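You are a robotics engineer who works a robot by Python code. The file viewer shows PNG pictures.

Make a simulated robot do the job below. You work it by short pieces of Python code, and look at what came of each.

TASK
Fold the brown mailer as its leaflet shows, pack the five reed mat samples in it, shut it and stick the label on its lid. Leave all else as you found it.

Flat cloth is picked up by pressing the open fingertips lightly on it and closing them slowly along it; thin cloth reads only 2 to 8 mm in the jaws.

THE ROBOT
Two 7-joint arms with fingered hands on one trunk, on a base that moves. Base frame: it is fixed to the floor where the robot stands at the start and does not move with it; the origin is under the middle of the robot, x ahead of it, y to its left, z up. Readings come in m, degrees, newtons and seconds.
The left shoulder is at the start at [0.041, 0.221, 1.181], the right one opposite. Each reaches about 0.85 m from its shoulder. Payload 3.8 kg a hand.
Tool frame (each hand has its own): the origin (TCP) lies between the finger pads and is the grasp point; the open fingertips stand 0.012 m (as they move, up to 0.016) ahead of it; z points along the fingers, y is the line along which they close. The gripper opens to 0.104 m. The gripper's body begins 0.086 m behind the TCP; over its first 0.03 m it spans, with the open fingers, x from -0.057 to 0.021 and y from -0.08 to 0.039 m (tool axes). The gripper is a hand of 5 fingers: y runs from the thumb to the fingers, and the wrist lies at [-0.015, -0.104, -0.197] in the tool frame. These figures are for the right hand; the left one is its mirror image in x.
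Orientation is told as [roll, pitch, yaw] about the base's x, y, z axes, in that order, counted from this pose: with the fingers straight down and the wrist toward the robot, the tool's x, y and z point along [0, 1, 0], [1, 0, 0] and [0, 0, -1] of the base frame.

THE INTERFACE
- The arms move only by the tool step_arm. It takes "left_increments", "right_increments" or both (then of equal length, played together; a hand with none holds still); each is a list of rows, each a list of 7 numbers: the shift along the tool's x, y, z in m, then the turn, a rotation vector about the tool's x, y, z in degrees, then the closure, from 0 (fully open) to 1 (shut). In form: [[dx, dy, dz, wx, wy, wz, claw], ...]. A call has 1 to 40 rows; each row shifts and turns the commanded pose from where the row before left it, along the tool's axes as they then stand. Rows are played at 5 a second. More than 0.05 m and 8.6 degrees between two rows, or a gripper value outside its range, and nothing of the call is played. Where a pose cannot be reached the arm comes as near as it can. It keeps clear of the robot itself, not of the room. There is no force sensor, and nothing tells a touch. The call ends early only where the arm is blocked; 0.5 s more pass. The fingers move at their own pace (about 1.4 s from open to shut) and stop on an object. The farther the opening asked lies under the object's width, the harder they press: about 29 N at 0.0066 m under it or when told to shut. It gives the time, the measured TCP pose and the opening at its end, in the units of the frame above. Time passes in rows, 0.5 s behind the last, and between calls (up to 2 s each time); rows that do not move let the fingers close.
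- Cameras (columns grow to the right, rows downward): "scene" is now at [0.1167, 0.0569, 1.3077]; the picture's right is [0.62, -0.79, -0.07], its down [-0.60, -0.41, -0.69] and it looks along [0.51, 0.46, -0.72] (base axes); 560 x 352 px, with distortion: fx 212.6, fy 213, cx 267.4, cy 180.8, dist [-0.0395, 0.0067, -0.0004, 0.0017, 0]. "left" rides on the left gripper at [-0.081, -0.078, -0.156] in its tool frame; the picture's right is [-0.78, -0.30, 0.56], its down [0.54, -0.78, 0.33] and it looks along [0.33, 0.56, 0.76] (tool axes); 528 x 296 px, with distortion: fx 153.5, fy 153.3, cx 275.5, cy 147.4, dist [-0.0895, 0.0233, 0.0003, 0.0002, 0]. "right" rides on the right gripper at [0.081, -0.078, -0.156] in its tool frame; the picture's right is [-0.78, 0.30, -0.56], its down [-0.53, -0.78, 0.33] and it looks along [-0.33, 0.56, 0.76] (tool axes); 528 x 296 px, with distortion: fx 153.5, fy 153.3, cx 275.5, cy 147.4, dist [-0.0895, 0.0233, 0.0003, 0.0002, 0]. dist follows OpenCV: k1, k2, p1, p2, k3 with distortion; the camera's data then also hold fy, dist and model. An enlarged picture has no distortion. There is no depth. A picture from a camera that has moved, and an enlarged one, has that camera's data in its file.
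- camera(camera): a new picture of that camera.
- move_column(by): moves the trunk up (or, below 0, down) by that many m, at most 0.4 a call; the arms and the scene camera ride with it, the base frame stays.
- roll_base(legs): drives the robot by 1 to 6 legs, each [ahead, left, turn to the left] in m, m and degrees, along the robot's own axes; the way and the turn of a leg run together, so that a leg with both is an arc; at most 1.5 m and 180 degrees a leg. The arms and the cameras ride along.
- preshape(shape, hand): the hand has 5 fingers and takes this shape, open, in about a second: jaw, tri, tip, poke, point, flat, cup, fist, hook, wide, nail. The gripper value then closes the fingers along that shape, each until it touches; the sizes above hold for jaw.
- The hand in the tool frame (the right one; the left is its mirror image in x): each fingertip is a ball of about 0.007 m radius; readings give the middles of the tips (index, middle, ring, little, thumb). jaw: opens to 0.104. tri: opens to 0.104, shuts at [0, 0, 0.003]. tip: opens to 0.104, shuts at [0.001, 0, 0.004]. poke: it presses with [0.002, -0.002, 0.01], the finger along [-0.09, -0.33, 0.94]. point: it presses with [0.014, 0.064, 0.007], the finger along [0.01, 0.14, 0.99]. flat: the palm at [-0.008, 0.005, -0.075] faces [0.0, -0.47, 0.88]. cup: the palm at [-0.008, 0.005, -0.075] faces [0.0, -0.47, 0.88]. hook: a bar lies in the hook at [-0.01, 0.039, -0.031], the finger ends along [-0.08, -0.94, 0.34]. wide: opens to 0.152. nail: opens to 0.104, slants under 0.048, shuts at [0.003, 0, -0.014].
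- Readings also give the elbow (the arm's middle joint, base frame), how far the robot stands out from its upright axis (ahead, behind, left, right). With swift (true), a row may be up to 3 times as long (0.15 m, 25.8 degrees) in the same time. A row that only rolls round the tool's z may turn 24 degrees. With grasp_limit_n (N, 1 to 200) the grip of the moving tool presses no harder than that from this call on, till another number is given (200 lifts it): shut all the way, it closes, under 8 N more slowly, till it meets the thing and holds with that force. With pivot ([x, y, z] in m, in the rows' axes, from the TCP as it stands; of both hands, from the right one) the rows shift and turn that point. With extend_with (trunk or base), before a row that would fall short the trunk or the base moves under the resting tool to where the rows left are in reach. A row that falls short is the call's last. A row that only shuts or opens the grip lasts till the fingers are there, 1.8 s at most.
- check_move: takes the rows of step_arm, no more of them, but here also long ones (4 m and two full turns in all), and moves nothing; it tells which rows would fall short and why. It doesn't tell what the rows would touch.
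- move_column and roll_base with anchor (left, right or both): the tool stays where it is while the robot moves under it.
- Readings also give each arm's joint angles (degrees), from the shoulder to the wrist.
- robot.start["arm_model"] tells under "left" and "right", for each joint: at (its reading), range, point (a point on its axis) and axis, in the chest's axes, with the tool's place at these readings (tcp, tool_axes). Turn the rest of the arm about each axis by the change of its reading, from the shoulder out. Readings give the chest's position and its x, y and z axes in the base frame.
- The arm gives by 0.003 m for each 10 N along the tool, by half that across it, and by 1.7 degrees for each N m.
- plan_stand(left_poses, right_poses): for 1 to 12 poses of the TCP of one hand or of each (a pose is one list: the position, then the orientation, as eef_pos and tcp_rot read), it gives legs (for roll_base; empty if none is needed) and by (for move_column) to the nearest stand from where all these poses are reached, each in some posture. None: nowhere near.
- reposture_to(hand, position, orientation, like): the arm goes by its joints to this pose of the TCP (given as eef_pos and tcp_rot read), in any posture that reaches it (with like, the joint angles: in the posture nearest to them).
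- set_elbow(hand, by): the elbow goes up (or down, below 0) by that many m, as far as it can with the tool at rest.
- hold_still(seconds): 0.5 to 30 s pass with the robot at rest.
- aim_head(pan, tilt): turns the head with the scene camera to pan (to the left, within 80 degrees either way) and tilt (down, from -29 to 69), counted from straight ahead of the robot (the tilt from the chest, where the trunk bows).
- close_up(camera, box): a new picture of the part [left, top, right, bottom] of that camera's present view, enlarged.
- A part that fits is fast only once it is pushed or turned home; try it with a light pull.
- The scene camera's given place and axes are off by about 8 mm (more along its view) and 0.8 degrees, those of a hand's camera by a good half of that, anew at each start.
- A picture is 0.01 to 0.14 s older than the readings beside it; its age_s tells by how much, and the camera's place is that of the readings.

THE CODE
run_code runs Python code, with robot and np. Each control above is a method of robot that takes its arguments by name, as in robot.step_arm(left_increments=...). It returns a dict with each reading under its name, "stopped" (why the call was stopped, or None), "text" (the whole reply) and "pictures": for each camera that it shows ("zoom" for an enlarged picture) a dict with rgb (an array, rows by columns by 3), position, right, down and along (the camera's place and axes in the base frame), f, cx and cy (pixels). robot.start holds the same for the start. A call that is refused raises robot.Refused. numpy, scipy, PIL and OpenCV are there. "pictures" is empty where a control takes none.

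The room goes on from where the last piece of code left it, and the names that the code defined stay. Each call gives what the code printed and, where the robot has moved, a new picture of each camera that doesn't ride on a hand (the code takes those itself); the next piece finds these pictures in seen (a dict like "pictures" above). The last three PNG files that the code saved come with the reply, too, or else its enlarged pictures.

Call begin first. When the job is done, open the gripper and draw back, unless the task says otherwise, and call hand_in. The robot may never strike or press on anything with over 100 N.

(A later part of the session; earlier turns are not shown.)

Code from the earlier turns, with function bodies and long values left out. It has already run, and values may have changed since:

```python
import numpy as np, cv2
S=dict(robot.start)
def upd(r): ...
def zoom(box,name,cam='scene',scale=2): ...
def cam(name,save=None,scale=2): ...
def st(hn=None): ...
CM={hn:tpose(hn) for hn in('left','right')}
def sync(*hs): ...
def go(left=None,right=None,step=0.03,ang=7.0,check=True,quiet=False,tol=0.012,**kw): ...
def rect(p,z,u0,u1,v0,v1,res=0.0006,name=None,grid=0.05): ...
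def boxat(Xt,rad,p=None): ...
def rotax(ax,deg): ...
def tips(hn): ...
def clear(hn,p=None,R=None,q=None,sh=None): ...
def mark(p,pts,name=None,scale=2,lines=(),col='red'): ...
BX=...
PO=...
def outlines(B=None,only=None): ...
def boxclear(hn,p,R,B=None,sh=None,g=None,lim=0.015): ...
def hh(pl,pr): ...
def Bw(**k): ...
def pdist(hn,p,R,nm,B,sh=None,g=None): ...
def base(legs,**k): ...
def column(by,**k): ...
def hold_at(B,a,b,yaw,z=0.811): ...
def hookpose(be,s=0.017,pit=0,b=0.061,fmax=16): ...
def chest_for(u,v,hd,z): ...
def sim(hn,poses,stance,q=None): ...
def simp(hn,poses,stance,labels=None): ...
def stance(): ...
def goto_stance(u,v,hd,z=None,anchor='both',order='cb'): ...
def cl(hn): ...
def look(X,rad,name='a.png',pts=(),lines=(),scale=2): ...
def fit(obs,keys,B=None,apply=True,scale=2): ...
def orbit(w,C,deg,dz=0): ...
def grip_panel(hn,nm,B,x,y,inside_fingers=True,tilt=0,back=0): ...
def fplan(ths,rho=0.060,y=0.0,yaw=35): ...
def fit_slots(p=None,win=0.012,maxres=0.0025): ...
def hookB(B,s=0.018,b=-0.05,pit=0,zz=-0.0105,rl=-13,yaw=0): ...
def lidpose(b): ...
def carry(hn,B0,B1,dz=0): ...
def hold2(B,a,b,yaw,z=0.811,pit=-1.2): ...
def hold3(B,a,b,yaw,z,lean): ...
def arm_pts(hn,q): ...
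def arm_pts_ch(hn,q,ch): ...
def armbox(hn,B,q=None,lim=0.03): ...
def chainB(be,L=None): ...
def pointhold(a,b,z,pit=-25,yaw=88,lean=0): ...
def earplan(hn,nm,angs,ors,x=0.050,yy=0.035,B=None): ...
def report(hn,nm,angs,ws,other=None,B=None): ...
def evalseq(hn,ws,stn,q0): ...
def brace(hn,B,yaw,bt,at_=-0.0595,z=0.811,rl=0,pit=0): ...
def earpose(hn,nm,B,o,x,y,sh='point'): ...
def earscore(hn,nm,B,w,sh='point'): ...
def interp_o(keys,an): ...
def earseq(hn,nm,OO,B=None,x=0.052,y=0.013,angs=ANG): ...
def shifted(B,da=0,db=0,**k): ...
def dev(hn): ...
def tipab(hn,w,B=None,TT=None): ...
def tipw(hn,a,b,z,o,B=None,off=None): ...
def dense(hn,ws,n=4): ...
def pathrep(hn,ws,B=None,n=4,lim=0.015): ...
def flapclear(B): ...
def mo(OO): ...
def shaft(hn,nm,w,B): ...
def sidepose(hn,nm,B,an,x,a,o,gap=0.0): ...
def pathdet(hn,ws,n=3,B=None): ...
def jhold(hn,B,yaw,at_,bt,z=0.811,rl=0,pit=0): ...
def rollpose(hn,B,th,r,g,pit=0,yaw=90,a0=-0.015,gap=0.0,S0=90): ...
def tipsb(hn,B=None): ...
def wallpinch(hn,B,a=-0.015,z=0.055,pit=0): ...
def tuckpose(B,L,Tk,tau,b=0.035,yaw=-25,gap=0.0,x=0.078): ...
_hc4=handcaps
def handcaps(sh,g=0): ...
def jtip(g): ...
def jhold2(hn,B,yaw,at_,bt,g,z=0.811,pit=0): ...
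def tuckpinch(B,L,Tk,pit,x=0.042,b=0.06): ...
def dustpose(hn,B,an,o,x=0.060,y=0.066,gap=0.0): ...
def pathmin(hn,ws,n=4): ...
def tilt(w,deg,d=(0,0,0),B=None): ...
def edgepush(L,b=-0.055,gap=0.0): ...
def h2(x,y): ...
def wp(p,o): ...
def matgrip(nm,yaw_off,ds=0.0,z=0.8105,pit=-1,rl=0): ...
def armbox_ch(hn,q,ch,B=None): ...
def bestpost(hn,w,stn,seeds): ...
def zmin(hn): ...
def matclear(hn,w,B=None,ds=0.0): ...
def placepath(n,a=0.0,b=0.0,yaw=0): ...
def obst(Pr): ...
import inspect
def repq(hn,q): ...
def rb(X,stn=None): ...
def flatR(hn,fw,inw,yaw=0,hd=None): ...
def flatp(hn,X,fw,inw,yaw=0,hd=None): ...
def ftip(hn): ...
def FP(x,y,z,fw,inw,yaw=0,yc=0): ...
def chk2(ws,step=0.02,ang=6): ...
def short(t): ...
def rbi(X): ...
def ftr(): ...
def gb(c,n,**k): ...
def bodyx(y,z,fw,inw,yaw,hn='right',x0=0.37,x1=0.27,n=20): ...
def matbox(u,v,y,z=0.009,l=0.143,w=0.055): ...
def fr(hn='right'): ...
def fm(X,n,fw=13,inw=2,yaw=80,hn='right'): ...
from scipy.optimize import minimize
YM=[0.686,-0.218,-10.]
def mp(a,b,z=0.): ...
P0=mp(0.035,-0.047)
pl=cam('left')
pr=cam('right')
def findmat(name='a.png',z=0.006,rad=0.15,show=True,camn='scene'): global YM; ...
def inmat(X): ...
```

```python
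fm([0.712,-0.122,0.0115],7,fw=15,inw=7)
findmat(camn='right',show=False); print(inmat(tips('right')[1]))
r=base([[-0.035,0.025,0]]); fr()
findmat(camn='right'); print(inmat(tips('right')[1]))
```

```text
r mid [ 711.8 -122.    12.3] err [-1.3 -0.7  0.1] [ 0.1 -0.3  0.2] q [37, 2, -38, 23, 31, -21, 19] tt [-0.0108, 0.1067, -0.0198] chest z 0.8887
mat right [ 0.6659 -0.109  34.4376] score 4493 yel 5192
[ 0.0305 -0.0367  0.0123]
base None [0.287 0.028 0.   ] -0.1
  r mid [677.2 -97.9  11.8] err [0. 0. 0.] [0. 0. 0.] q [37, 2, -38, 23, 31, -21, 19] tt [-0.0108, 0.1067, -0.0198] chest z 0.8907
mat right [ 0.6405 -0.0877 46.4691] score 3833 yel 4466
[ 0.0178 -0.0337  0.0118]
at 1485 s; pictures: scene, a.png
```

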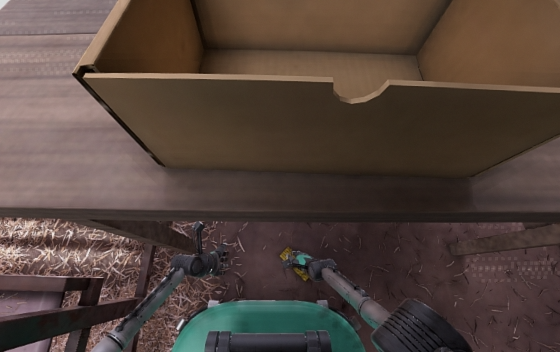

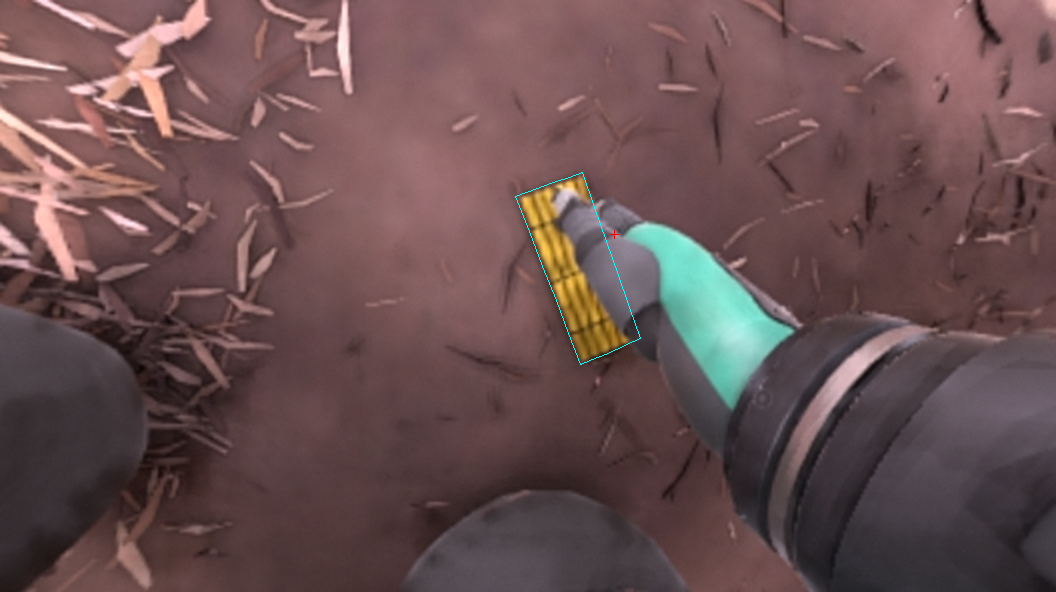

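```python
L=flatp('left',rb([0.38,0.11,0.06]),8,8,0); go(left=[(*L,0,8)],quiet=True)
r=upd(robot.set_elbow(hand='left',by=-0.02)); sync('left'); print(S['stands out']); st('left')
fm(mp(0.02,-0.052,0.02),4,fw=15,inw=7)
r=base([[0.016,-0.03,0],[0,0,12]]); fr(); print(S['stands out'],clear('left')[2])
X=mp(0.055,-0.046,0.02); print(rbi(X))
findmat(camn='right'); print(inmat(tips('right')[1]))
```

```text
[0.436, 0.38, 0.333, 0.344]
left T [0.6688 0.0652 0.1414] [-14.4  57.1  78.4] w 0.0 q [25, 9, -32, 56, 34, -32, 96] el [0.43 0.28 0.58] t 1487.9
  r mid [ 693.3 -107.9   19.3] err [ 0.7  0.8 -0.3] [ 0.1  0.3 -0. ] q [36, 5, -37, 29, 30, -26, 21] tt [-0.0108, 0.1067, -0.0198] chest z 0.8895
base None [ 0.304 -0.005  0.   ] 12.2
  r mid [727.9 -50.   20.1] err [0. 0. 0.] [0. 0. 0.] q [36, 5, -37, 29, 30, -26, 21] tt [-0.0108, 0.1067, -0.0198] chest z 0.8898
[0.436, 0.39, 0.35, 0.342] {'roller': np.float64(0.224), 'post': np.float64(0.094), 'frame': np.float64(0.094), 'leaflet': np.float64(0.516), 'disp': np.float64(0.515), 'wall': np.float64(1.129), 'table': np.float64(0.165), 'trestle': np.float64(0.701), 'legs': np.float64(-0.069)}
[ 0.383  -0.1595  0.02  ]
mat right [ 0.6381 -0.086  46.5851] score 6837 yel 7147
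[ 0.0878 -0.0405  0.0201]
at 1491 s; pictures: scene, a.png
```

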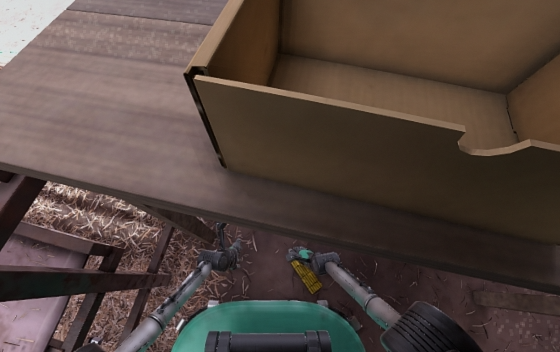

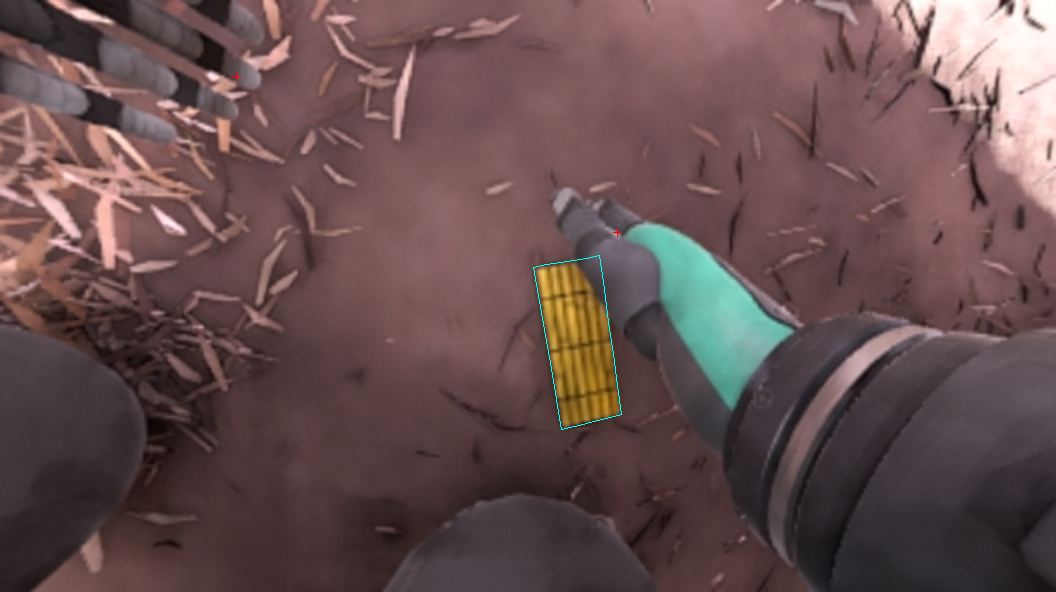

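```python
def shiftbase(du,dv,turn=0):
    d=rotax([0,0,1],-stance()[2])@[du,dv,0]; legs=[[float(d[0]),float(d[1]),0]]+([[0,0,float(turn)]] if turn else [])
    return base(legs)
fm(mp(0.058,-0.045,0.019),4,fw=14,inw=5); fm(mp(0.058,-0.043,0.0105),3,fw=14,inw=5)
shiftbase(-0.04,0.035); fr()
findmat(camn='right',show=False); print(inmat(tips('right')[1]))
shiftbase(-0.04,0.018); fr()
findmat(camn='right'); print(inmat(tips('right')[1]),clear('left')[2])
```

```text
r mid [712.9 -73.2  19.5] err [ 1.2  1.1 -0.2] [ 0.1 -0.4 -0.1] q [31, 8, -37, 36, 25, -28, 26] tt [-0.0108, 0.1067, -0.0198] chest z 0.8898
  r mid [710.6 -71.7  11.8] err [0.4 1.2 0.7] [ 0.1 -0.3 -0.1] q [34, 6, -38, 28, 28, -25, 22] tt [-0.0108, 0.1067, -0.0198] chest z 0.8898
base None [0.261 0.032 0.   ] 11.9
  r mid [671.7 -37.6  11.8] err [0. 0. 0.] [0. 0. 0.] q [34, 6, -38, 28, 28, -25, 23] tt [-0.0108, 0.1067, -0.0198] chest z 0.8903
mat right [ 0.6166 -0.0709 63.7395] score 4018 yel 4373
[ 0.0542 -0.0347  0.0118]
base None [0.222 0.045 0.   ] 11.8
  r mid [631.3 -18.8  12.1] err [0. 0. 0.] [0. 0. 0.] q [34, 6, -38, 28, 28, -25, 23] tt [-0.0108, 0.1067, -0.0198] chest z 0.8902
mat right [ 0.5933 -0.0625 81.3671] score 989 yel 1851
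[ 0.0489 -0.031   0.0121] {'roller': np.float64(0.197), 'post': np.float64(0.074), 'frame': np.float64(0.04), 'leaflet': np.float64(0.612), 'disp': np.float64(0.598), 'wall': np.float64(1.182), 'table': np.float64(0.245), 'trestle': np.float64(0.751), 'legs': np.float64(0.005)}
at 1499 s; pictures: scene, a.png
```

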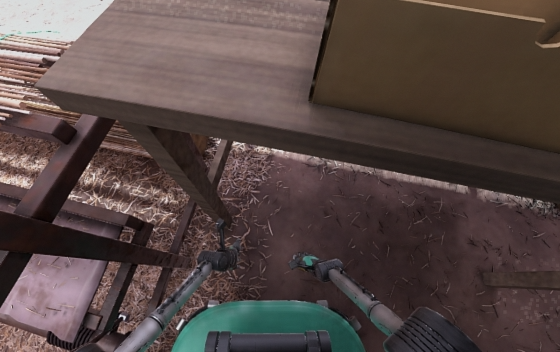

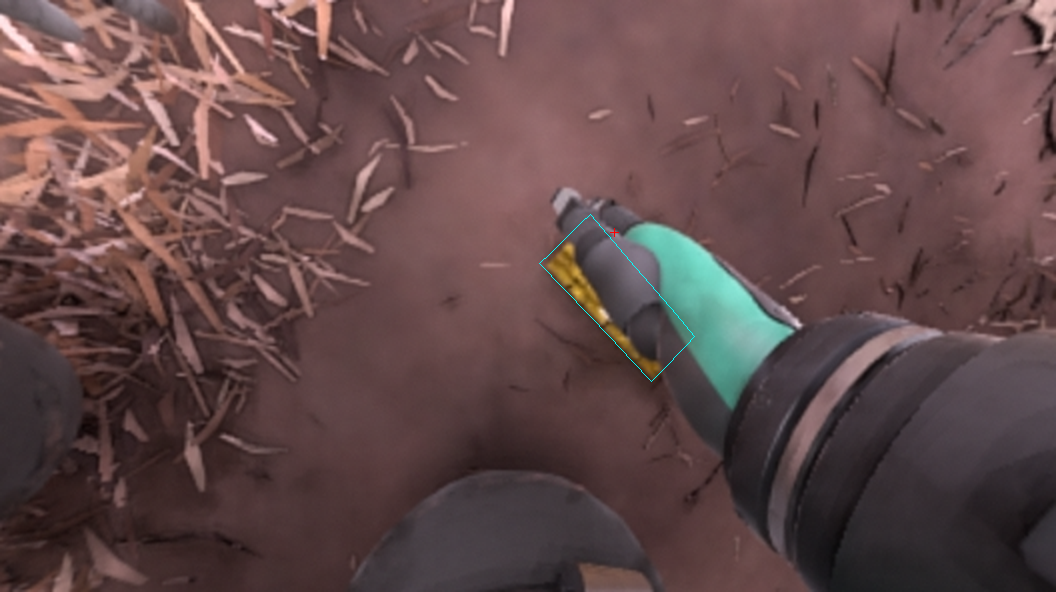

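```python
t=tips('right')[1]; fm(t+[0.006,0,0.012],3,fw=14,inw=5)
shiftbase(0.022,-0.02,-4)
findmat(camn='left',show=False)
fm(mp(0.012,-0.044,0.02),4,fw=14,inw=5); print(rbi(tips('right')[1])); fm(mp(0.012,-0.043,0.0105),3,fw=14,inw=5)
shiftbase(-0.07,0.0); fr()
findmat(camn='left'); print(inmat(tips('right')[1]))
```

```text
r mid [638.6 -19.4  23.8] err [ 0.6 -0.9 -0.2] [-0.2  0.2 -0. ] q [31, 8, -37, 38, 24, -30, 27] tt [-0.0108, 0.1067, -0.0198] chest z 0.8906
base None [0.245 0.032 0.   ] 8.0
mat left [ 0.5867 -0.0704 80.0221] score 7452 yel 8143
  r mid [633.3 -65.9  19.5] err [ 0.6  0.4 -0.1] [-0.   0.3 -0.4] q [29, 8, -37, 40, 22, -29, 30] tt [-0.0108, 0.1067, -0.0198] chest z 0.8902
[ 0.3707 -0.1515  0.0195]
  r mid [631.7 -66.2  11.9] err [ 0.  -0.7  1.8] [-0.1  0.3  0.1] q [32, 6, -37, 33, 24, -26, 26] tt [-0.0108, 0.1067, -0.0198] chest z 0.8902
base None [0.169 0.032 0.   ] 8.0
  r mid [561.7 -65.4  10.7] err [0. 0. 0.] [0. 0. 0.] q [32, 6, -37, 32, 24, -26, 26] tt [-0.0108, 0.1067, -0.0198] chest z 0.889
mat left [ 0.526  -0.0657 84.9187] score 3738 yel 4706
[ 0.0034 -0.0355  0.0107]
at 1509 s; pictures: scene, a.png
```

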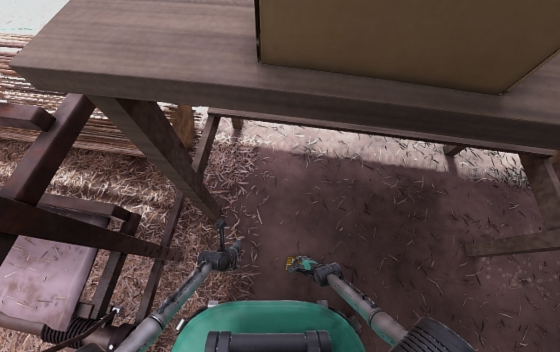

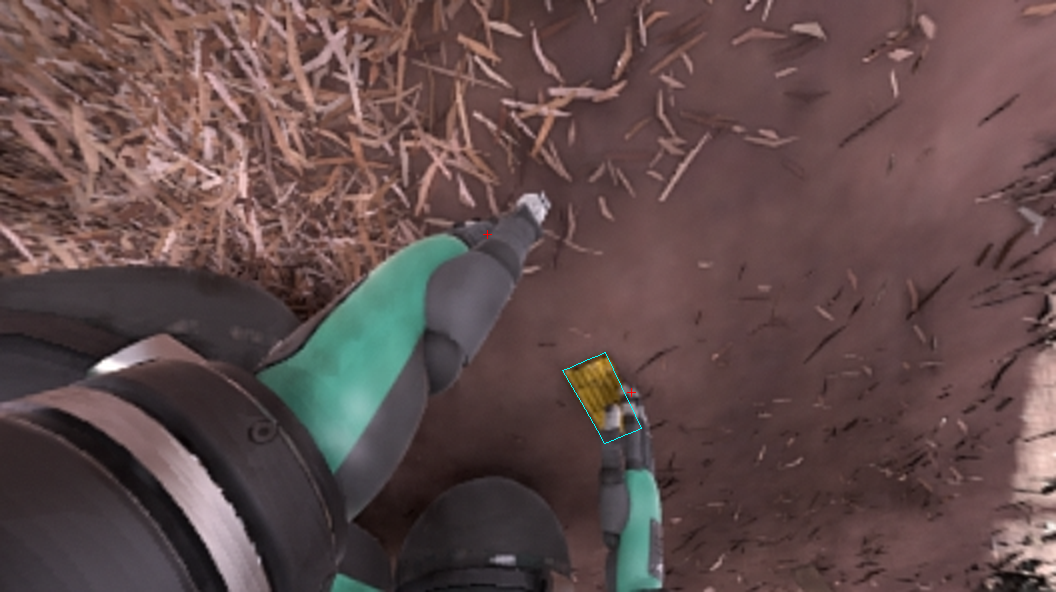

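```python
shiftbase(-0.11,-0.008); fr()
t=tips('right')[1]; fm(t+[0.008,0,0.004],2,fw=14,inw=5); fm(t+[0.008,-0.03,0.05],5,fw=10,inw=5)
R_=flatp('right',rb([0.37,-0.16,0.06]),8,8,0); go(right=[(*R_,0,12)],quiet=True)
YM=[0.42,-0.07,86]
findmat(camn='left',show=False)
hd=YM[2]-90; c=np.array(YM[:2])-0.347*np.array([np.cos(np.radians(hd)),np.sin(np.radians(hd))]); print(c,hd)
```

```text
base None [0.064 0.02  0.   ] 7.7
  r mid [449.9 -73.   11.7] err [0. 0. 0.] [0. 0. 0.] q [32, 6, -37, 32, 24, -26, 26] tt [-0.0108, 0.1067, -0.0198] chest z 0.8895
  r mid [458.9 -72.9  16.1] err [ 0.5 -0.2  1. ] [-0.1  0.4 -0.1] q [32, 7, -37, 34, 24, -28, 27] tt [-0.0108, 0.1067, -0.0198] chest z 0.8895
  r mid [ 458.8 -102.6   60.6] err [ 0.   0.4 -1.2] [-0.  -0.1 -0.3] q [23, 18, -35, 61, 25, -44, 30] tt [-0.0108, 0.1067, -0.0198] chest z 0.8895
mat left [  0.4179  -0.0839 104.5688] score 7782 yel 8631
[ 0.0821 -0.1712] 14.568777676540407
at 1517 s; pictures: scene
```

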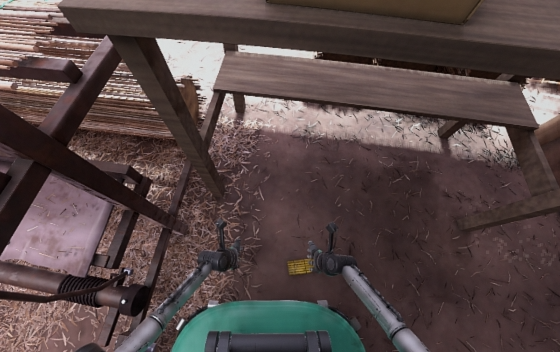

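```python
upd(robot.aim_head(pan=0,tilt=52))
findmat(show=False)
X=mp(-0.055,-0.044); print(rbi(X))
k=dict(fw=13,inw=2,yaw=0)
fm(X+[0,0,0.035],6,**k); fm(X+[0,0,0.018],3,**k); fm(X+[0,0,0.0105],3,**k)
fm(X+[-0.042,-0.002,0.0105],8,**k)
fm(X+[-0.036,-0.002,0.016],2,**k); fm(X+[-0.036,-0.04,0.05],5,**k)
findmat()
```

```text
mat scene [  0.4227  -0.0845 105.0719] score 4745 yel 5125
[ 0.3921 -0.2008  0.    ]
  r mid [ 481.  -126.7   34.8] err [ 0.6 -0.3  0.3] [0.3 0.1 0.3] q [26, 10, -25, 47, 39, -24, 82] tt [-0.0108, 0.1067, -0.0198] chest z 0.8897
  r mid [ 481.5 -126.7   16.8] err [ 1.5 -0.4 -0.5] [0.4 0.2 0.2] q [31, 8, -26, 34, 50, -19, 71] tt [-0.0108, 0.1067, -0.0198] chest z 0.8897
  r mid [ 484.6 -133.9   11.5] err [ 5.5 -3.4 -3.1] [-3.   0.4 -0.4] q [37, 4, -28, 23, 48, -15, 71] tt [-0.0108, 0.1067, -0.0198] chest z 0.8909
STOPPED stopped in row 2 (right hand): the arm was blocked; the commanded pose is now the measured one
left T [0.4369 0.1114 0.139 ] [-14.3  57.1  86.6] w 0.0 q [25, 9, -32, 56, 34, -32, 96] el [0.18 0.29 0.57] t 1523.2
right T [ 0.4737 -0.0506  0.0704] [ 14.5  44.7 -72.3] w 0.0 q [43, 1, -28, 13, 42, -13, 77] el [ 0.33 -0.16  0.59] t 1523.2
Traceback (most recent call last):
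  File "code276", line 6, in <module>
    fm(X+[-0.042,-0.002,0.0105],8,**k)
    ~~^^^^^^^^^^^^^^^^^^^^^^^^^^^^^^^^
  File "code267", line 2, in fm
    w=flatp(hn,X,fw,inw,yaw); go(**{hn:[(*w,0,n)]},quiet=True); fr(hn)
                              ~~^^^^^^^^^^^^^^^^^^^^^^^^^^^^^^
  File "code12", line 29, in go
    raise Short(r['stopped'])
Short: stopped in row 2 (right hand): the arm was blocked; the commanded pose is now the measured one
at 1523 s; pictures: scene, 1848_zoom.png
```

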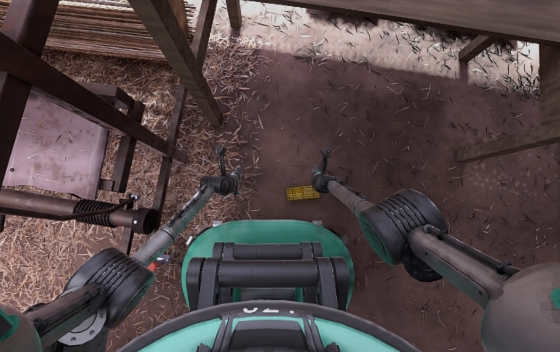

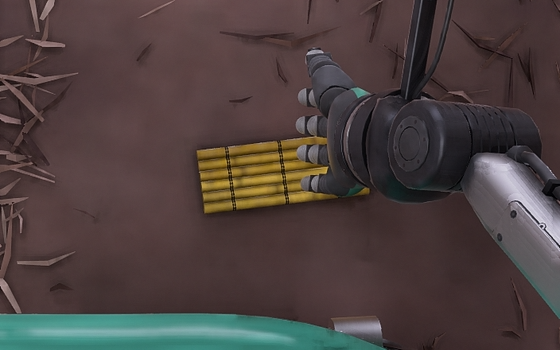

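```python
print(S['right_fingertips']); print((tips('right')*1000).round(1)); print(S['chest position'],S['robot x, y, heading'])
go(right=[(CM['right'][0]+[0,0,0.035],CM['right'][1],0,6)],quiet=True,tol=0.03); fr()
fm(rb([0.38,-0.22,0.06]),6,fw=10,inw=3,yaw=0); print(S['right_fingertips'])
findmat()
```

```text
[[0.0111, 0.0951, -0.025], [-0.0101, 0.1059, -0.0203], [-0.0313, 0.0993, -0.0268], [-0.0552, 0.0753, -0.036], [0.0394, 0.0557, -0.0468]]
[[ 504.3 -131.7   22.7]
 [ 486.  -138.3    8.1]
 [ 463.7 -141.3   13.4]
 [ 434.9 -134.7   32.4]
 [ 522.7 -117.3   70.4]]
[0.1509, 0.1095, 0.8902] [0.0453, 0.0441, 31.8]
  r mid [ 486.7 -132.5   44.3] err [-1.3  2.8  5. ] [ 2.7 -1.   0.5] q [27, 13, -32, 50, 26, -26, 102] tt [-0.0101, 0.1059, -0.0203] chest z 0.8925
  r mid [ 465.9 -138.9   61.7] err [-2.2  2.8  4. ] [ 2.6 -1.2  0.3] q [23, 23, -37, 60, 46, -25, 92] tt [-0.0101, 0.1059, -0.0203] chest z 0.8923
[[0.0111, 0.0951, -0.025], [-0.0101, 0.1059, -0.0203], [-0.0336, 0.0977, -0.0237], [-0.0552, 0.0753, -0.036], [0.0394, 0.0557, -0.0468]]
mat scene [  0.419   -0.0852 101.8749] score 7025 yel 7402
at 1527 s; pictures: scene, a.png
```

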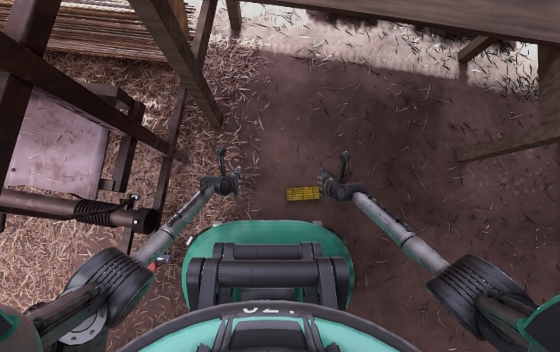

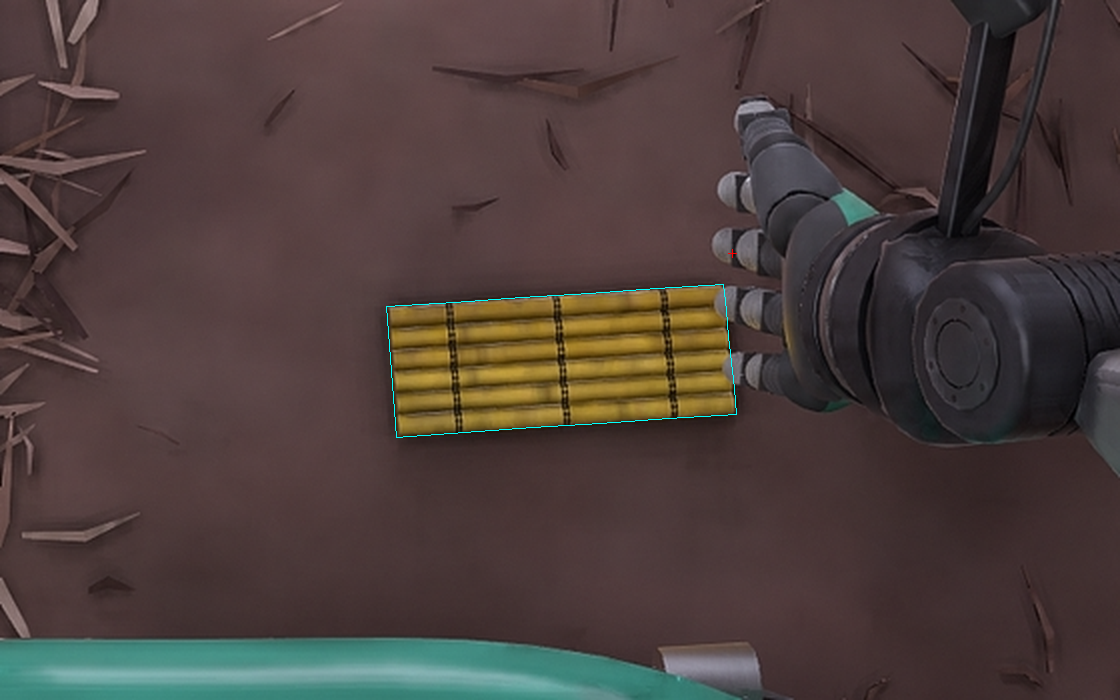

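```python
sync(); YM[0]-=0.004
k=dict(fw=14,inw=2,yaw=80)
X=mp(-0.055,-0.045); print(rbi(X))
fm(X+[0,0,0.05],13,**k); fm(X+[0,0,0.02],4,**k); fm(X+[0,0,0.0115],3,**k)
fm(X+[-0.042,-0.002,0.0115],8,**k)
fm(X+[-0.036,-0.002,0.018],2,**k); fm(X+[-0.036,-0.04,0.055],5,**k)
fm(rb([0.37,-0.20,0.06]),13,fw=8,inw=6,yaw=0)
findmat()
```

```text
[ 0.3872 -0.206   0.    ]
  r mid [ 470.5 -129.5   52.2] err [-0.4 -1.4  1.3] [0.3 0.  0.2] q [35, 27, -64, 56, 31, -31, 51] tt [-0.0101, 0.1059, -0.0203] chest z 0.8907
  r mid [ 470.7 -129.3   21. ] err [-0.1 -1.1  0.1] [0.2 0.  0.2] q [38, 19, -65, 39, 38, -24, 42] tt [-0.0101, 0.1059, -0.0203] chest z 0.8907
  r mid [ 470.7 -129.    12.6] err [-0.1 -0.8  0.2] [0.2 0.  0.2] q [39, 15, -66, 31, 43, -21, 36] tt [-0.0101, 0.1059, -0.0203] chest z 0.8907
  r mid [ 429.2 -131.5   11.4] err [ 0.4 -1.3 -1. ] [0.2 0.  0.2] q [33, 18, -64, 39, 30, -22, 47] tt [-0.0101, 0.1059, -0.0203] chest z 0.8907
  r mid [ 434.8 -131.    18.5] err [-0.  -0.8 -0.4] [0.2 0.  0.2] q [33, 20, -63, 43, 30, -24, 48] tt [-0.0101, 0.1059, -0.0203] chest z 0.8907
  r mid [ 435.7 -170.    55.8] err [ 0.8 -1.8 -0.3] [ 0.1 -0.1  0.2] q [29, 33, -63, 62, 28, -29, 53] tt [-0.0101, 0.1059, -0.0203] chest z 0.8914
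  r mid [ 455.  -127.9   61.6] err [ 1.  -0.9  0.4] [-0.3  0.   0.4] q [23, 22, -38, 61, 45, -29, 95] tt [-0.0101, 0.1059, -0.0203] chest z 0.8909
mat scene [ 0.3982 -0.0857 90.2265] score 6879 yel 7263
at 1541 s; pictures: scene, a.png
```

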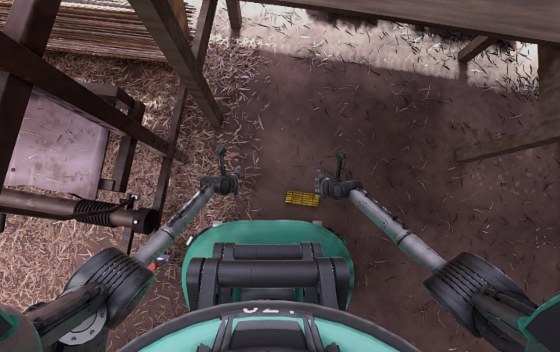

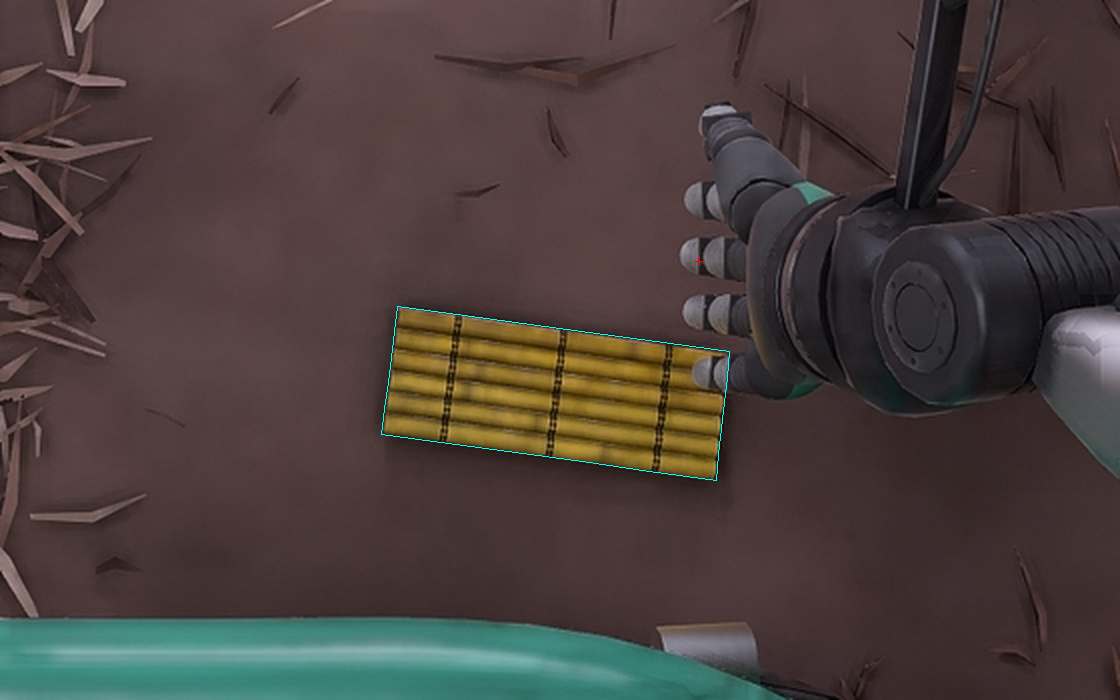

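```python
YM[0]-=0.004
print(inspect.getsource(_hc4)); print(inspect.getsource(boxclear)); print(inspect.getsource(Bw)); print(BX); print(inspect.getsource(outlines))
for k,v in outlines(BX).items():
    v=np.array(v); print(k,v.min(0).round(3),v.max(0).round(3))
```

```text
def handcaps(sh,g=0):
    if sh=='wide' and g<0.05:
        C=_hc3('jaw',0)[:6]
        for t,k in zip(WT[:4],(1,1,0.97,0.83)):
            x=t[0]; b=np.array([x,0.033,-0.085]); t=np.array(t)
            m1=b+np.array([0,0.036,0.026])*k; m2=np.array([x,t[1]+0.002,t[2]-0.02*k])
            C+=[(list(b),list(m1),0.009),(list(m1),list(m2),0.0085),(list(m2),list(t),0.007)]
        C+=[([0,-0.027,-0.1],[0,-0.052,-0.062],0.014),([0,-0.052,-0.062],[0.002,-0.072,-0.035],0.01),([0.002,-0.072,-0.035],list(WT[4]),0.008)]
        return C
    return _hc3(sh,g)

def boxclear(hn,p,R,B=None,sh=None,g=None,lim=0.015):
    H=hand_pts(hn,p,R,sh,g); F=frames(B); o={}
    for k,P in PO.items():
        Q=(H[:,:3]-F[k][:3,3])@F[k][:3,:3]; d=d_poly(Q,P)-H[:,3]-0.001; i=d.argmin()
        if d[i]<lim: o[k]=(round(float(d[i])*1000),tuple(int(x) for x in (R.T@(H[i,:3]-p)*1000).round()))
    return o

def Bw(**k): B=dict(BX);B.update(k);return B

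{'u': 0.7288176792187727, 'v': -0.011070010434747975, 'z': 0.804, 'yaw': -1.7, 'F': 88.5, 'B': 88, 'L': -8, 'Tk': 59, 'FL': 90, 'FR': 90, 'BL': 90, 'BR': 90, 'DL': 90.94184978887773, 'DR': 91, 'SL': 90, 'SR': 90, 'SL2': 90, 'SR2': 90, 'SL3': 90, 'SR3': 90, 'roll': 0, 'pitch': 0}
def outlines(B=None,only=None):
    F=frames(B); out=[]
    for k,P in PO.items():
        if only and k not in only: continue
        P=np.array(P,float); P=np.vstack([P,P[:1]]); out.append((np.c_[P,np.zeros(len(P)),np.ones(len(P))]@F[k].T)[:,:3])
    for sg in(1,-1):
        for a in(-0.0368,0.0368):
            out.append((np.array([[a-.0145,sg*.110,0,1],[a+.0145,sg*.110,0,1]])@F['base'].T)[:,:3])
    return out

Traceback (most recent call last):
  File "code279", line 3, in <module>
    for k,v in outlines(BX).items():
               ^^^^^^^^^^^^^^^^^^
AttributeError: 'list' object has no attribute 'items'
at 1541 s; pictures: none, as the robot has not moved
```

```python
for k,v in zip(PO,outlines(BX)):
    v=np.array(v); print(k,v.min(0).round(3),v.max(0).round(3))
for c in handcaps('flat'): print(c)
def bx(a,b,z): return np.array([BX['u'],BX['v'],z])+rotax([0,0,1],BX['yaw'])@[a,b,0]
res=[]
for a in(-0.04,-0.025,-0.01,0.01):
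  for fw in(0,10,20,30,40):
    for inw in(-4,0,5,10):
      for yaw in(0,25,-25):
        for z in(0.812,0.825,0.84,0.855,0.87):
            m=99;kk=None
            for hn,s in(('left',1),('right',-1)):
                w=flatp(hn,bx(a,s*0.078,z),fw,inw,yaw,hd=BX['yaw']); o=boxclear(hn,*w,BX,sh='flat',lim=0.03); o.pop('base',None)
                for k,v in o.items():
                    if v[0]<m: m,kk=v[0],k
            if m>=3: res.append((z,-m,a,fw,inw,yaw,kk)); break
for r in sorted(res)[:30]: print(r)
```

```text
base [ 0.656 -0.131  0.804] [0.802 0.109 0.804]
F [ 0.654 -0.122  0.804] [0.663 0.104 0.888]
L [ 0.798 -0.119  0.888] [0.828 0.092 1.021]
Tk [ 0.763 -0.115  1.021] [0.828 0.088 1.073]
FL [0.661 0.102 0.807] [0.728 0.104 0.886]
BR [ 0.73  -0.127  0.807] [ 0.798 -0.125  0.886]
FR [ 0.654 -0.124  0.807] [ 0.721 -0.122  0.886]
BL [0.737 0.1   0.807] [0.805 0.102 0.886]
DR [ 0.735 -0.119  0.89 ] [ 0.82  -0.116  1.015]
DL [0.741 0.092 0.89 ] [0.827 0.093 1.015]
B [ 0.795 -0.127  0.804] [0.805 0.1   0.888]
SL [0.662 0.105 0.804] [0.803 0.109 0.887]
SL2 [0.665 0.098 0.887] [0.799 0.109 0.887]
SL3 [0.665 0.098 0.805] [0.799 0.102 0.887]
SR [ 0.655 -0.131  0.804] [ 0.796 -0.127  0.887]
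SR2 [ 0.658 -0.131  0.887] [ 0.792 -0.12   0.887]
SR3 [ 0.659 -0.124  0.805] [ 0.792 -0.12   0.887]
([-0.015, -0.104, -0.197], [-0.015, -0.068, -0.148], 0.043)
([0.081, -0.078, -0.156], [0.081, -0.09, -0.17], 0.027)
([0.081, -0.085, -0.165], [0, -0.085, -0.175], 0.014)
([0.008, -0.045, -0.122], [0.008, 0.028, -0.087], 0.015)
([-0.017, -0.045, -0.122], [-0.017, 0.028, -0.087], 0.015)
([-0.042, -0.045, -0.122], [-0.042, 0.028, -0.087], 0.015)
([0.008, 0.033, -0.085], [0.0116, 0.0955, -0.024], 0.008)
([-0.01, 0.033, -0.085], [-0.0095, 0.1064, -0.019], 0.008)
([-0.028, 0.033, -0.085], [-0.0333, 0.0975, -0.0236], 0.008)
([-0.045, 0.033, -0.085], [-0.0548, 0.0761, -0.0352], 0.008)
([0.015, -0.027, -0.1], [0.0404, 0.0557, -0.0467], 0.011)
(0.812, -9, 0.01, 20, -4, 25, 'F')
(0.812, -6, 0.01, 20, 0, 25, 'SL3')
(0.812, -3, 0.01, 20, 5, -25, 'SL3')
(0.84, -6, 0.01, 30, -4, 25, 'F')
(0.84, -6, 0.01, 30, 0, -25, 'F')
(0.84, -6, 0.01, 30, 0, 25, 'F')
(0.84, -5, 0.01, 30, -4, -25, 'F')
(0.84, -4, 0.01, 20, 5, 25, 'SL3')
(0.84, -4, 0.01, 30, 5, 25, 'SL3')
(0.855, -8, -0.01, 0, -4, 0, 'Tk')
(0.855, -8, 0.01, 20, -4, -25, 'Tk')
(0.855, -8, 0.01, 30, -4, 0, 'F')
(0.855, -8, 0.01, 30, 0, 0, 'F')
(0.855, -8, 0.01, 30, 5, 0, 'F')
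(0.855, -8, 0.01, 30, 10, 0, 'F')
(0.855, -7, -0.01, 0, 0, 0, 'Tk')
(0.855, -6, 0.01, 20, 0, 0, 'Tk')
(0.855, -6, 0.01, 20, 5, 0, 'Tk')
(0.855, -5, 0.01, 10, 0, 0, 'Tk')
(0.855, -5, 0.01, 20, -4, 0, 'Tk')
(0.855, -5, 0.01, 20, 0, -25, 'DL')
(0.855, -4, -0.01, 20, -4, -25, 'F')
(0.855, -4, -0.01, 20, 0, -25, 'F')
(0.855, -4, 0.01, 10, -4, -25, 'Tk')
(0.855, -4, 0.01, 10, -4, 0, 'Tk')
(0.855, -4, 0.01, 20, 10, 25, 'SL3')
(0.855, -3, 0.01, 30, 10, 25, 'SL3')
(0.87, -11, -0.01, 0, 0, 25, 'Tk')
(0.87, -10, -0.01, 0, 5, 25, 'DL')
(0.87, -9, -0.01, 10, -4, -25, 'DL')
at 1541 s; pictures: none, as the robot has not moved
```

```python
c=FP(0.365,0.125,0.05,7,9); gb(c,6)
base([[-0.03,0,0],[0,0,-7.7]])
u,v,hd,_=stance(); shiftbase(0.0,-0.086-v)
u,v,hd,_=stance(); shiftbase(0.394-0.348-u,-0.086-v)
findmat(); print(rbi([YM[0]-0.004,YM[1],0]),YM[2]-stance()[2])
findmat(camn='left',show=False); print(rbi([YM[0],YM[1],0]),YM[2]-stance()[2])
findmat(camn='right',show=False); print(rbi([YM[0],YM[1],0]),YM[2]-stance()[2]); ftr()
```

```text
base None [0.031 0.02  0.   ] 0.8
base None [ 0.033 -0.088  0.   ] 0.5
base None [ 0.048 -0.087  0.   ] 0.4
mat scene [ 0.3977 -0.0848 90.0381] score 7025 yel 7391
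[0.3462 0.     0.    ] 89.6380632259505
mat left [ 0.3962 -0.087  89.8883] score 7535 yel 8023
[ 0.3487 -0.0021  0.    ] 89.48827195843432
mat right [ 0.4017 -0.0912 90.7056] score 7094 yel 7407
[ 0.3542 -0.0064  0.    ] 90.30561977116136
  l idx [380. 121.  62.] mid [358.9 126.7  48.5] ring [337. 125.  55.] err [0. 0. 0.] [0. 0. 0.] q [24, 10, -32, 54, 40, -31, 90] tt [0.0114, 0.1058, -0.0201]
  r idx [ 378. -126.   65.] mid [ 358.7 -126.7   50.5] ring [ 334. -125.   57.] err [0. 0. 0.] [0. 0. 0.] q [26, 13, -39, 55, 42, -28, 96] tt [-0.0101, 0.1059, -0.0203]
at 1547 s; pictures: scene, a.png
```

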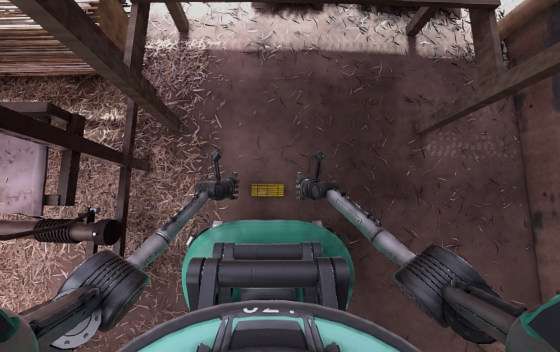

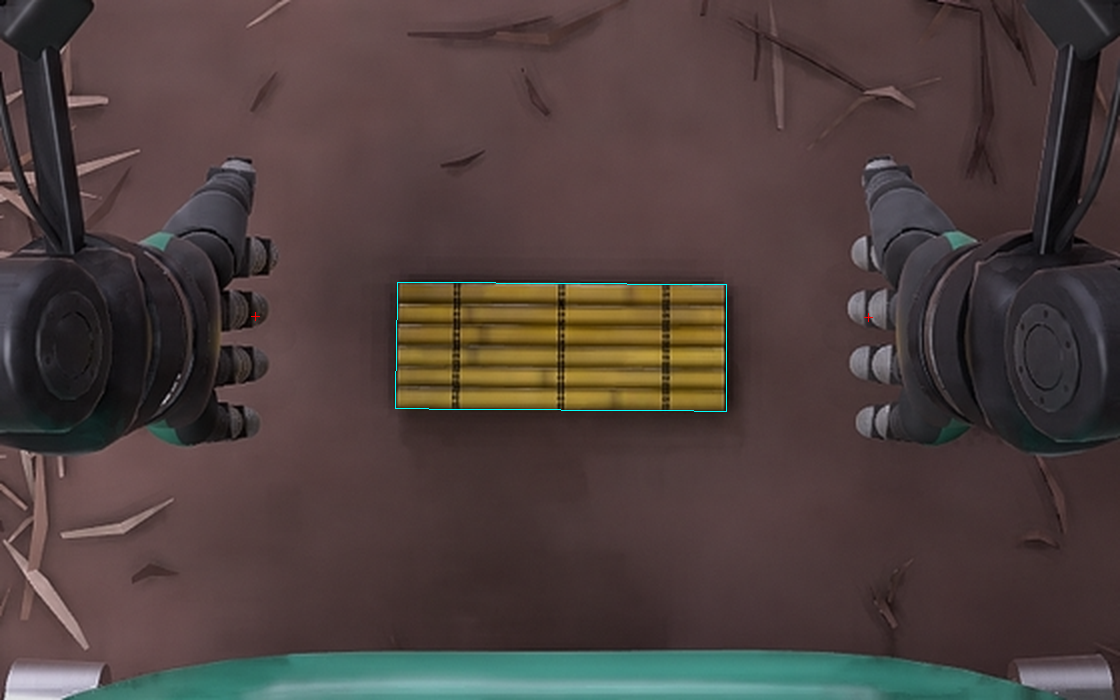

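```python
for hn in('left','right'):
    dz=0.592-S[hn+'_elbow'][2]
    r=upd(robot.set_elbow(hand=hn,by=float(dz)))
sync()
XC,YC=0.346,-0.002
def G(x,y,z,fw,inw,yaw=0): return FP(x,y,z,fw,inw,yaw,YC)
def seq(*L): return {hn:[(*c[hn],0,n) for c,n in L] for hn in('left','right')}
lift=lambda y:[(G(XC+0.004,y,0.025,5,17),4),(G(XC+0.012,y,0.05,5,28),4),(G(XC+0.025,y,0.085,5,38),4)]
print(short(chk2(seq((G(XC,0.09,0.011,5,9),6),(G(XC-0.005,0.070,0.011,5,9),6)))[1]))
print(short(chk2(seq((G(XC,0.09,0.011,5,9),6),(G(XC,0.074,0.006,5,9),6)))[1]))
print(short(chk2(seq((G(XC,0.09,0.011,5,9),6),(G(XC,0.0755,0.010,5,9),6),*lift(0.072)))[1]))
gb(G(XC,0.092,0.022,5,9),6); gb(G(XC,0.088,0.0125,5,9),4); ftr()
pz=look([YM[0],YM[1],0.009],0.13,'a.png',pts=[tips('right')[1],tips('left')[1]])
```

```text
every row is in reach
every row is in reach
every row is in reach
  l idx [367.  79.  27.] mid [346.6  85.5  15.2] ring [324.  84.  22.] err [ 0.7 -1.2  1.9] [ 0.2 -0.1  0. ] q [38, 4, -55, 28, 62, -18, 88] tt [0.0114, 0.1058, -0.0201]
  r idx [369. -86.  26.] mid [348.5 -87.3  12.5] ring [324. -86.  19.] err [ 1.7  3.  -0.4] [ 0.3  0.2 -0.1] q [40, 5, -62, 28, 71, -16, 87] tt [-0.0101, 0.1059, -0.0203]
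at 1553 s; pictures: scene, a.png
```

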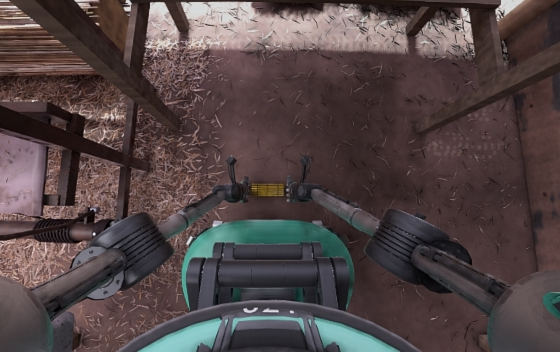

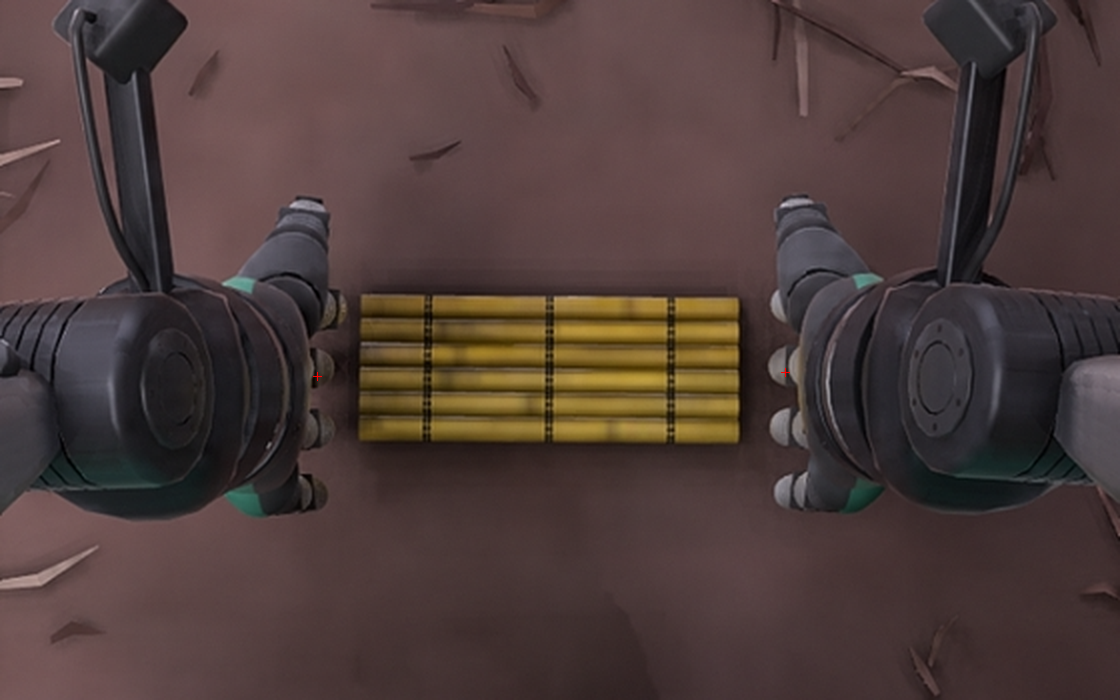

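```python
OFF={'left':np.zeros(3),'right':np.zeros(3)}
def G(x,y,z,fw,inw,yaw=0):
    return {hn:flatp(hn,rb(np.array([x,YC+s*y,z])-OFF[hn]),fw,inw,yaw) for hn,s in(('left',1),('right',-1))}
E={'left':[],'right':[]}
for y in(0.0895,0.088,0.0865,0.088,0.0865):
    gb(G(XC,y,0.012,5,9),2)
    for hn,s in(('left',1),('right',-1)): E[hn].append(rbi(tips(hn)[1])-[XC,YC+s*y,0.012])
for hn in E: print(hn,(np.array(E[hn])*1000).round(1).tolist()); OFF[hn]=np.mean(E[hn],0)
print(OFF)
gb(G(XC,0.085,0.0098,5,9),3); ftr()
```

```text
left [[1.0, -0.4, 1.1], [0.6, -0.5, 2.2], [0.4, -1.2, 1.7], [0.8, 0.5, 2.2], [-0.6, 0.4, 2.7]]
right [[2.3, 0.0, 1.0], [1.7, 0.9, 1.9], [0.6, 0.4, 0.4], [1.6, -0.2, 0.9], [1.3, -0.2, 1.3]]
{'left': array([ 0.0004, -0.0002,  0.002 ]), 'right': array([0.0015, 0.0002, 0.0011])}
  l idx [367.  78.  23.] mid [345.5  82.9   9.8] ring [323.  81.  17.] err [ 0.2 -1.1  1.1] [ 0.2 -0.1  0.1] q [40, 0, -52, 21, 70, -17, 77] tt [0.0114, 0.1058, -0.0201]
  r idx [368. -86.  23.] mid [347.4 -86.9   9.7] ring [323. -85.  16.] err [2.1 0.8 0.4] [ 0.2  0.2 -0.1] q [41, 2, -60, 22, 77, -16, 78] tt [-0.0101, 0.1059, -0.0203]
at 1558 s; pictures: scene
```

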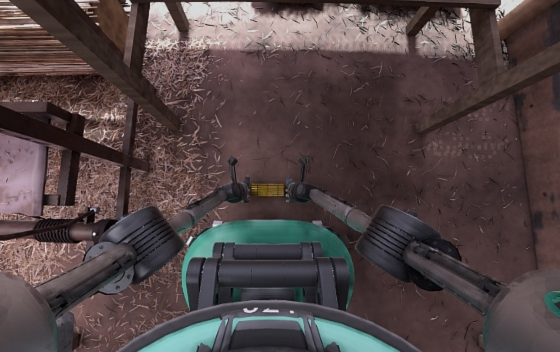

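```python
for y in(0.079,0.0765):
    gb(G(XC,y,0.0095,5,9),3); ftr()
pz=look([YM[0],YM[1],0.009],0.13,'a.png',pts=[tips('right')[1],tips('left')[1]])
```

```text
l idx [367.  71.  22.] mid [346.   77.3   8.5] ring [324.  76.  16.] err [ 0.6 -0.7  0.1] [ 0.2 -0.1  0.1] q [41, -2, -53, 17, 75, -16, 73] tt [0.0114, 0.1058, -0.0201]
  r idx [367. -79.  23.] mid [347.  -80.3   9.7] ring [323. -79.  16.] err [1.6 1.4 0.7] [ 0.2  0.1 -0.1] q [41, -1, -57, 18, 80, -16, 72] tt [-0.0101, 0.1059, -0.0203]
  l idx [367.  69.  24.] mid [345.9  74.7   9.9] ring [324.  73.  17.] err [ 0.4 -1.   1.4] [ 0.3 -0.1  0. ] q [42, -3, -52, 16, 76, -16, 70] tt [0.0114, 0.1058, -0.0201]
  r idx [368. -78.  23.] mid [346.5 -78.4   9.2] ring [324. -77.  17.] err [2.4 0.5 0.8] [ 0.1  0.1 -0.2] q [42, -2, -57, 17, 80, -16, 71] tt [-0.0113, 0.1062, -0.0197]
at 1560 s; pictures: scene, a.png
```

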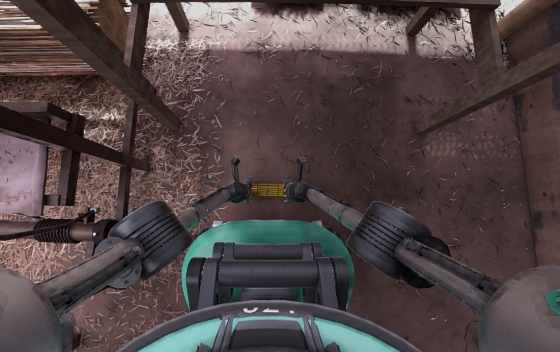

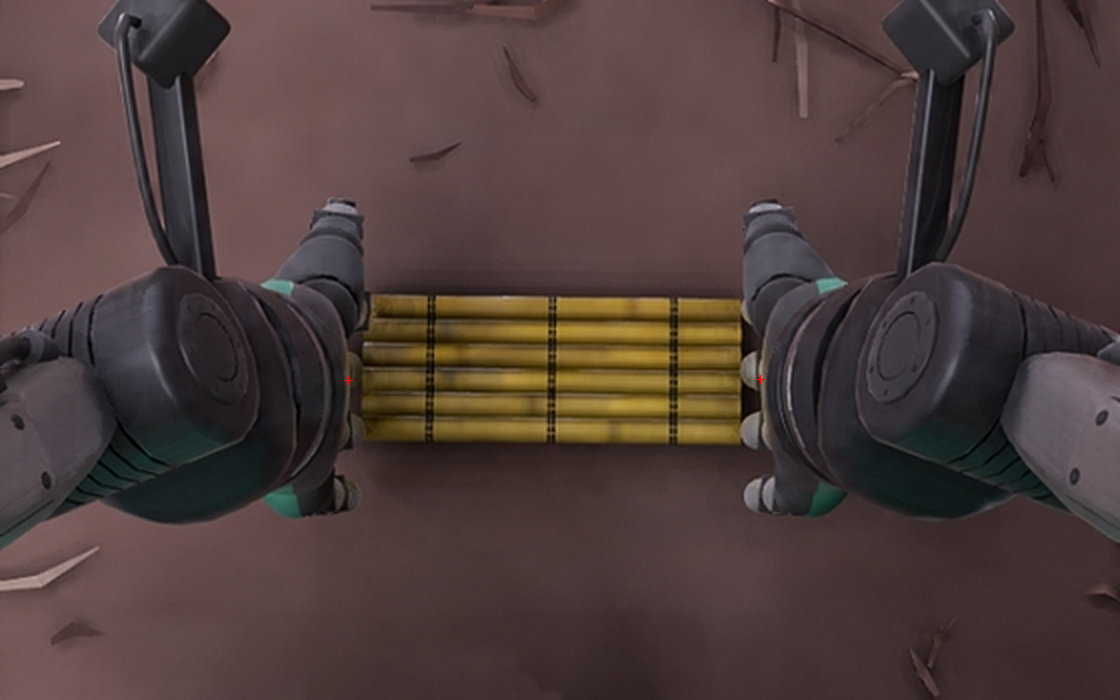

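```python
gb(G(XC,0.0745,0.0097,5,9),3); ftr(); print(S['left_fingertips'],S['right_fingertips'])
```

```text
l idx [367.  67.  23.] mid [345.6  74.6   7.7] ring [323.  72.  16.] err [-0.1 -0.7  0.5] [ 0.3 -0.   0. ] q [42, -5, -50, 12, 79, -15, 65] tt [0.0113, 0.108, -0.0207]
  r idx [366. -75.  23.] mid [344.8 -76.2   8.8] ring [322. -75.  16.] err [0.7 1.  0.3] [0.1 0.2 0. ] q [42, -2, -57, 17, 80, -15, 72] tt [-0.0116, 0.1065, -0.0199]
[[-0.0109, 0.0923, -0.0214], [0.0113, 0.108, -0.0207], [0.0329, 0.0975, -0.0239], [0.0545, 0.0756, -0.0351], [-0.0412, 0.0561, -0.0461]] [[0.0111, 0.0951, -0.025], [-0.0116, 0.1065, -0.0199], [-0.0336, 0.0977, -0.0237], [-0.0552, 0.0753, -0.036], [0.0394, 0.0557, -0.0468]]
at 1561 s; pictures: scene
```

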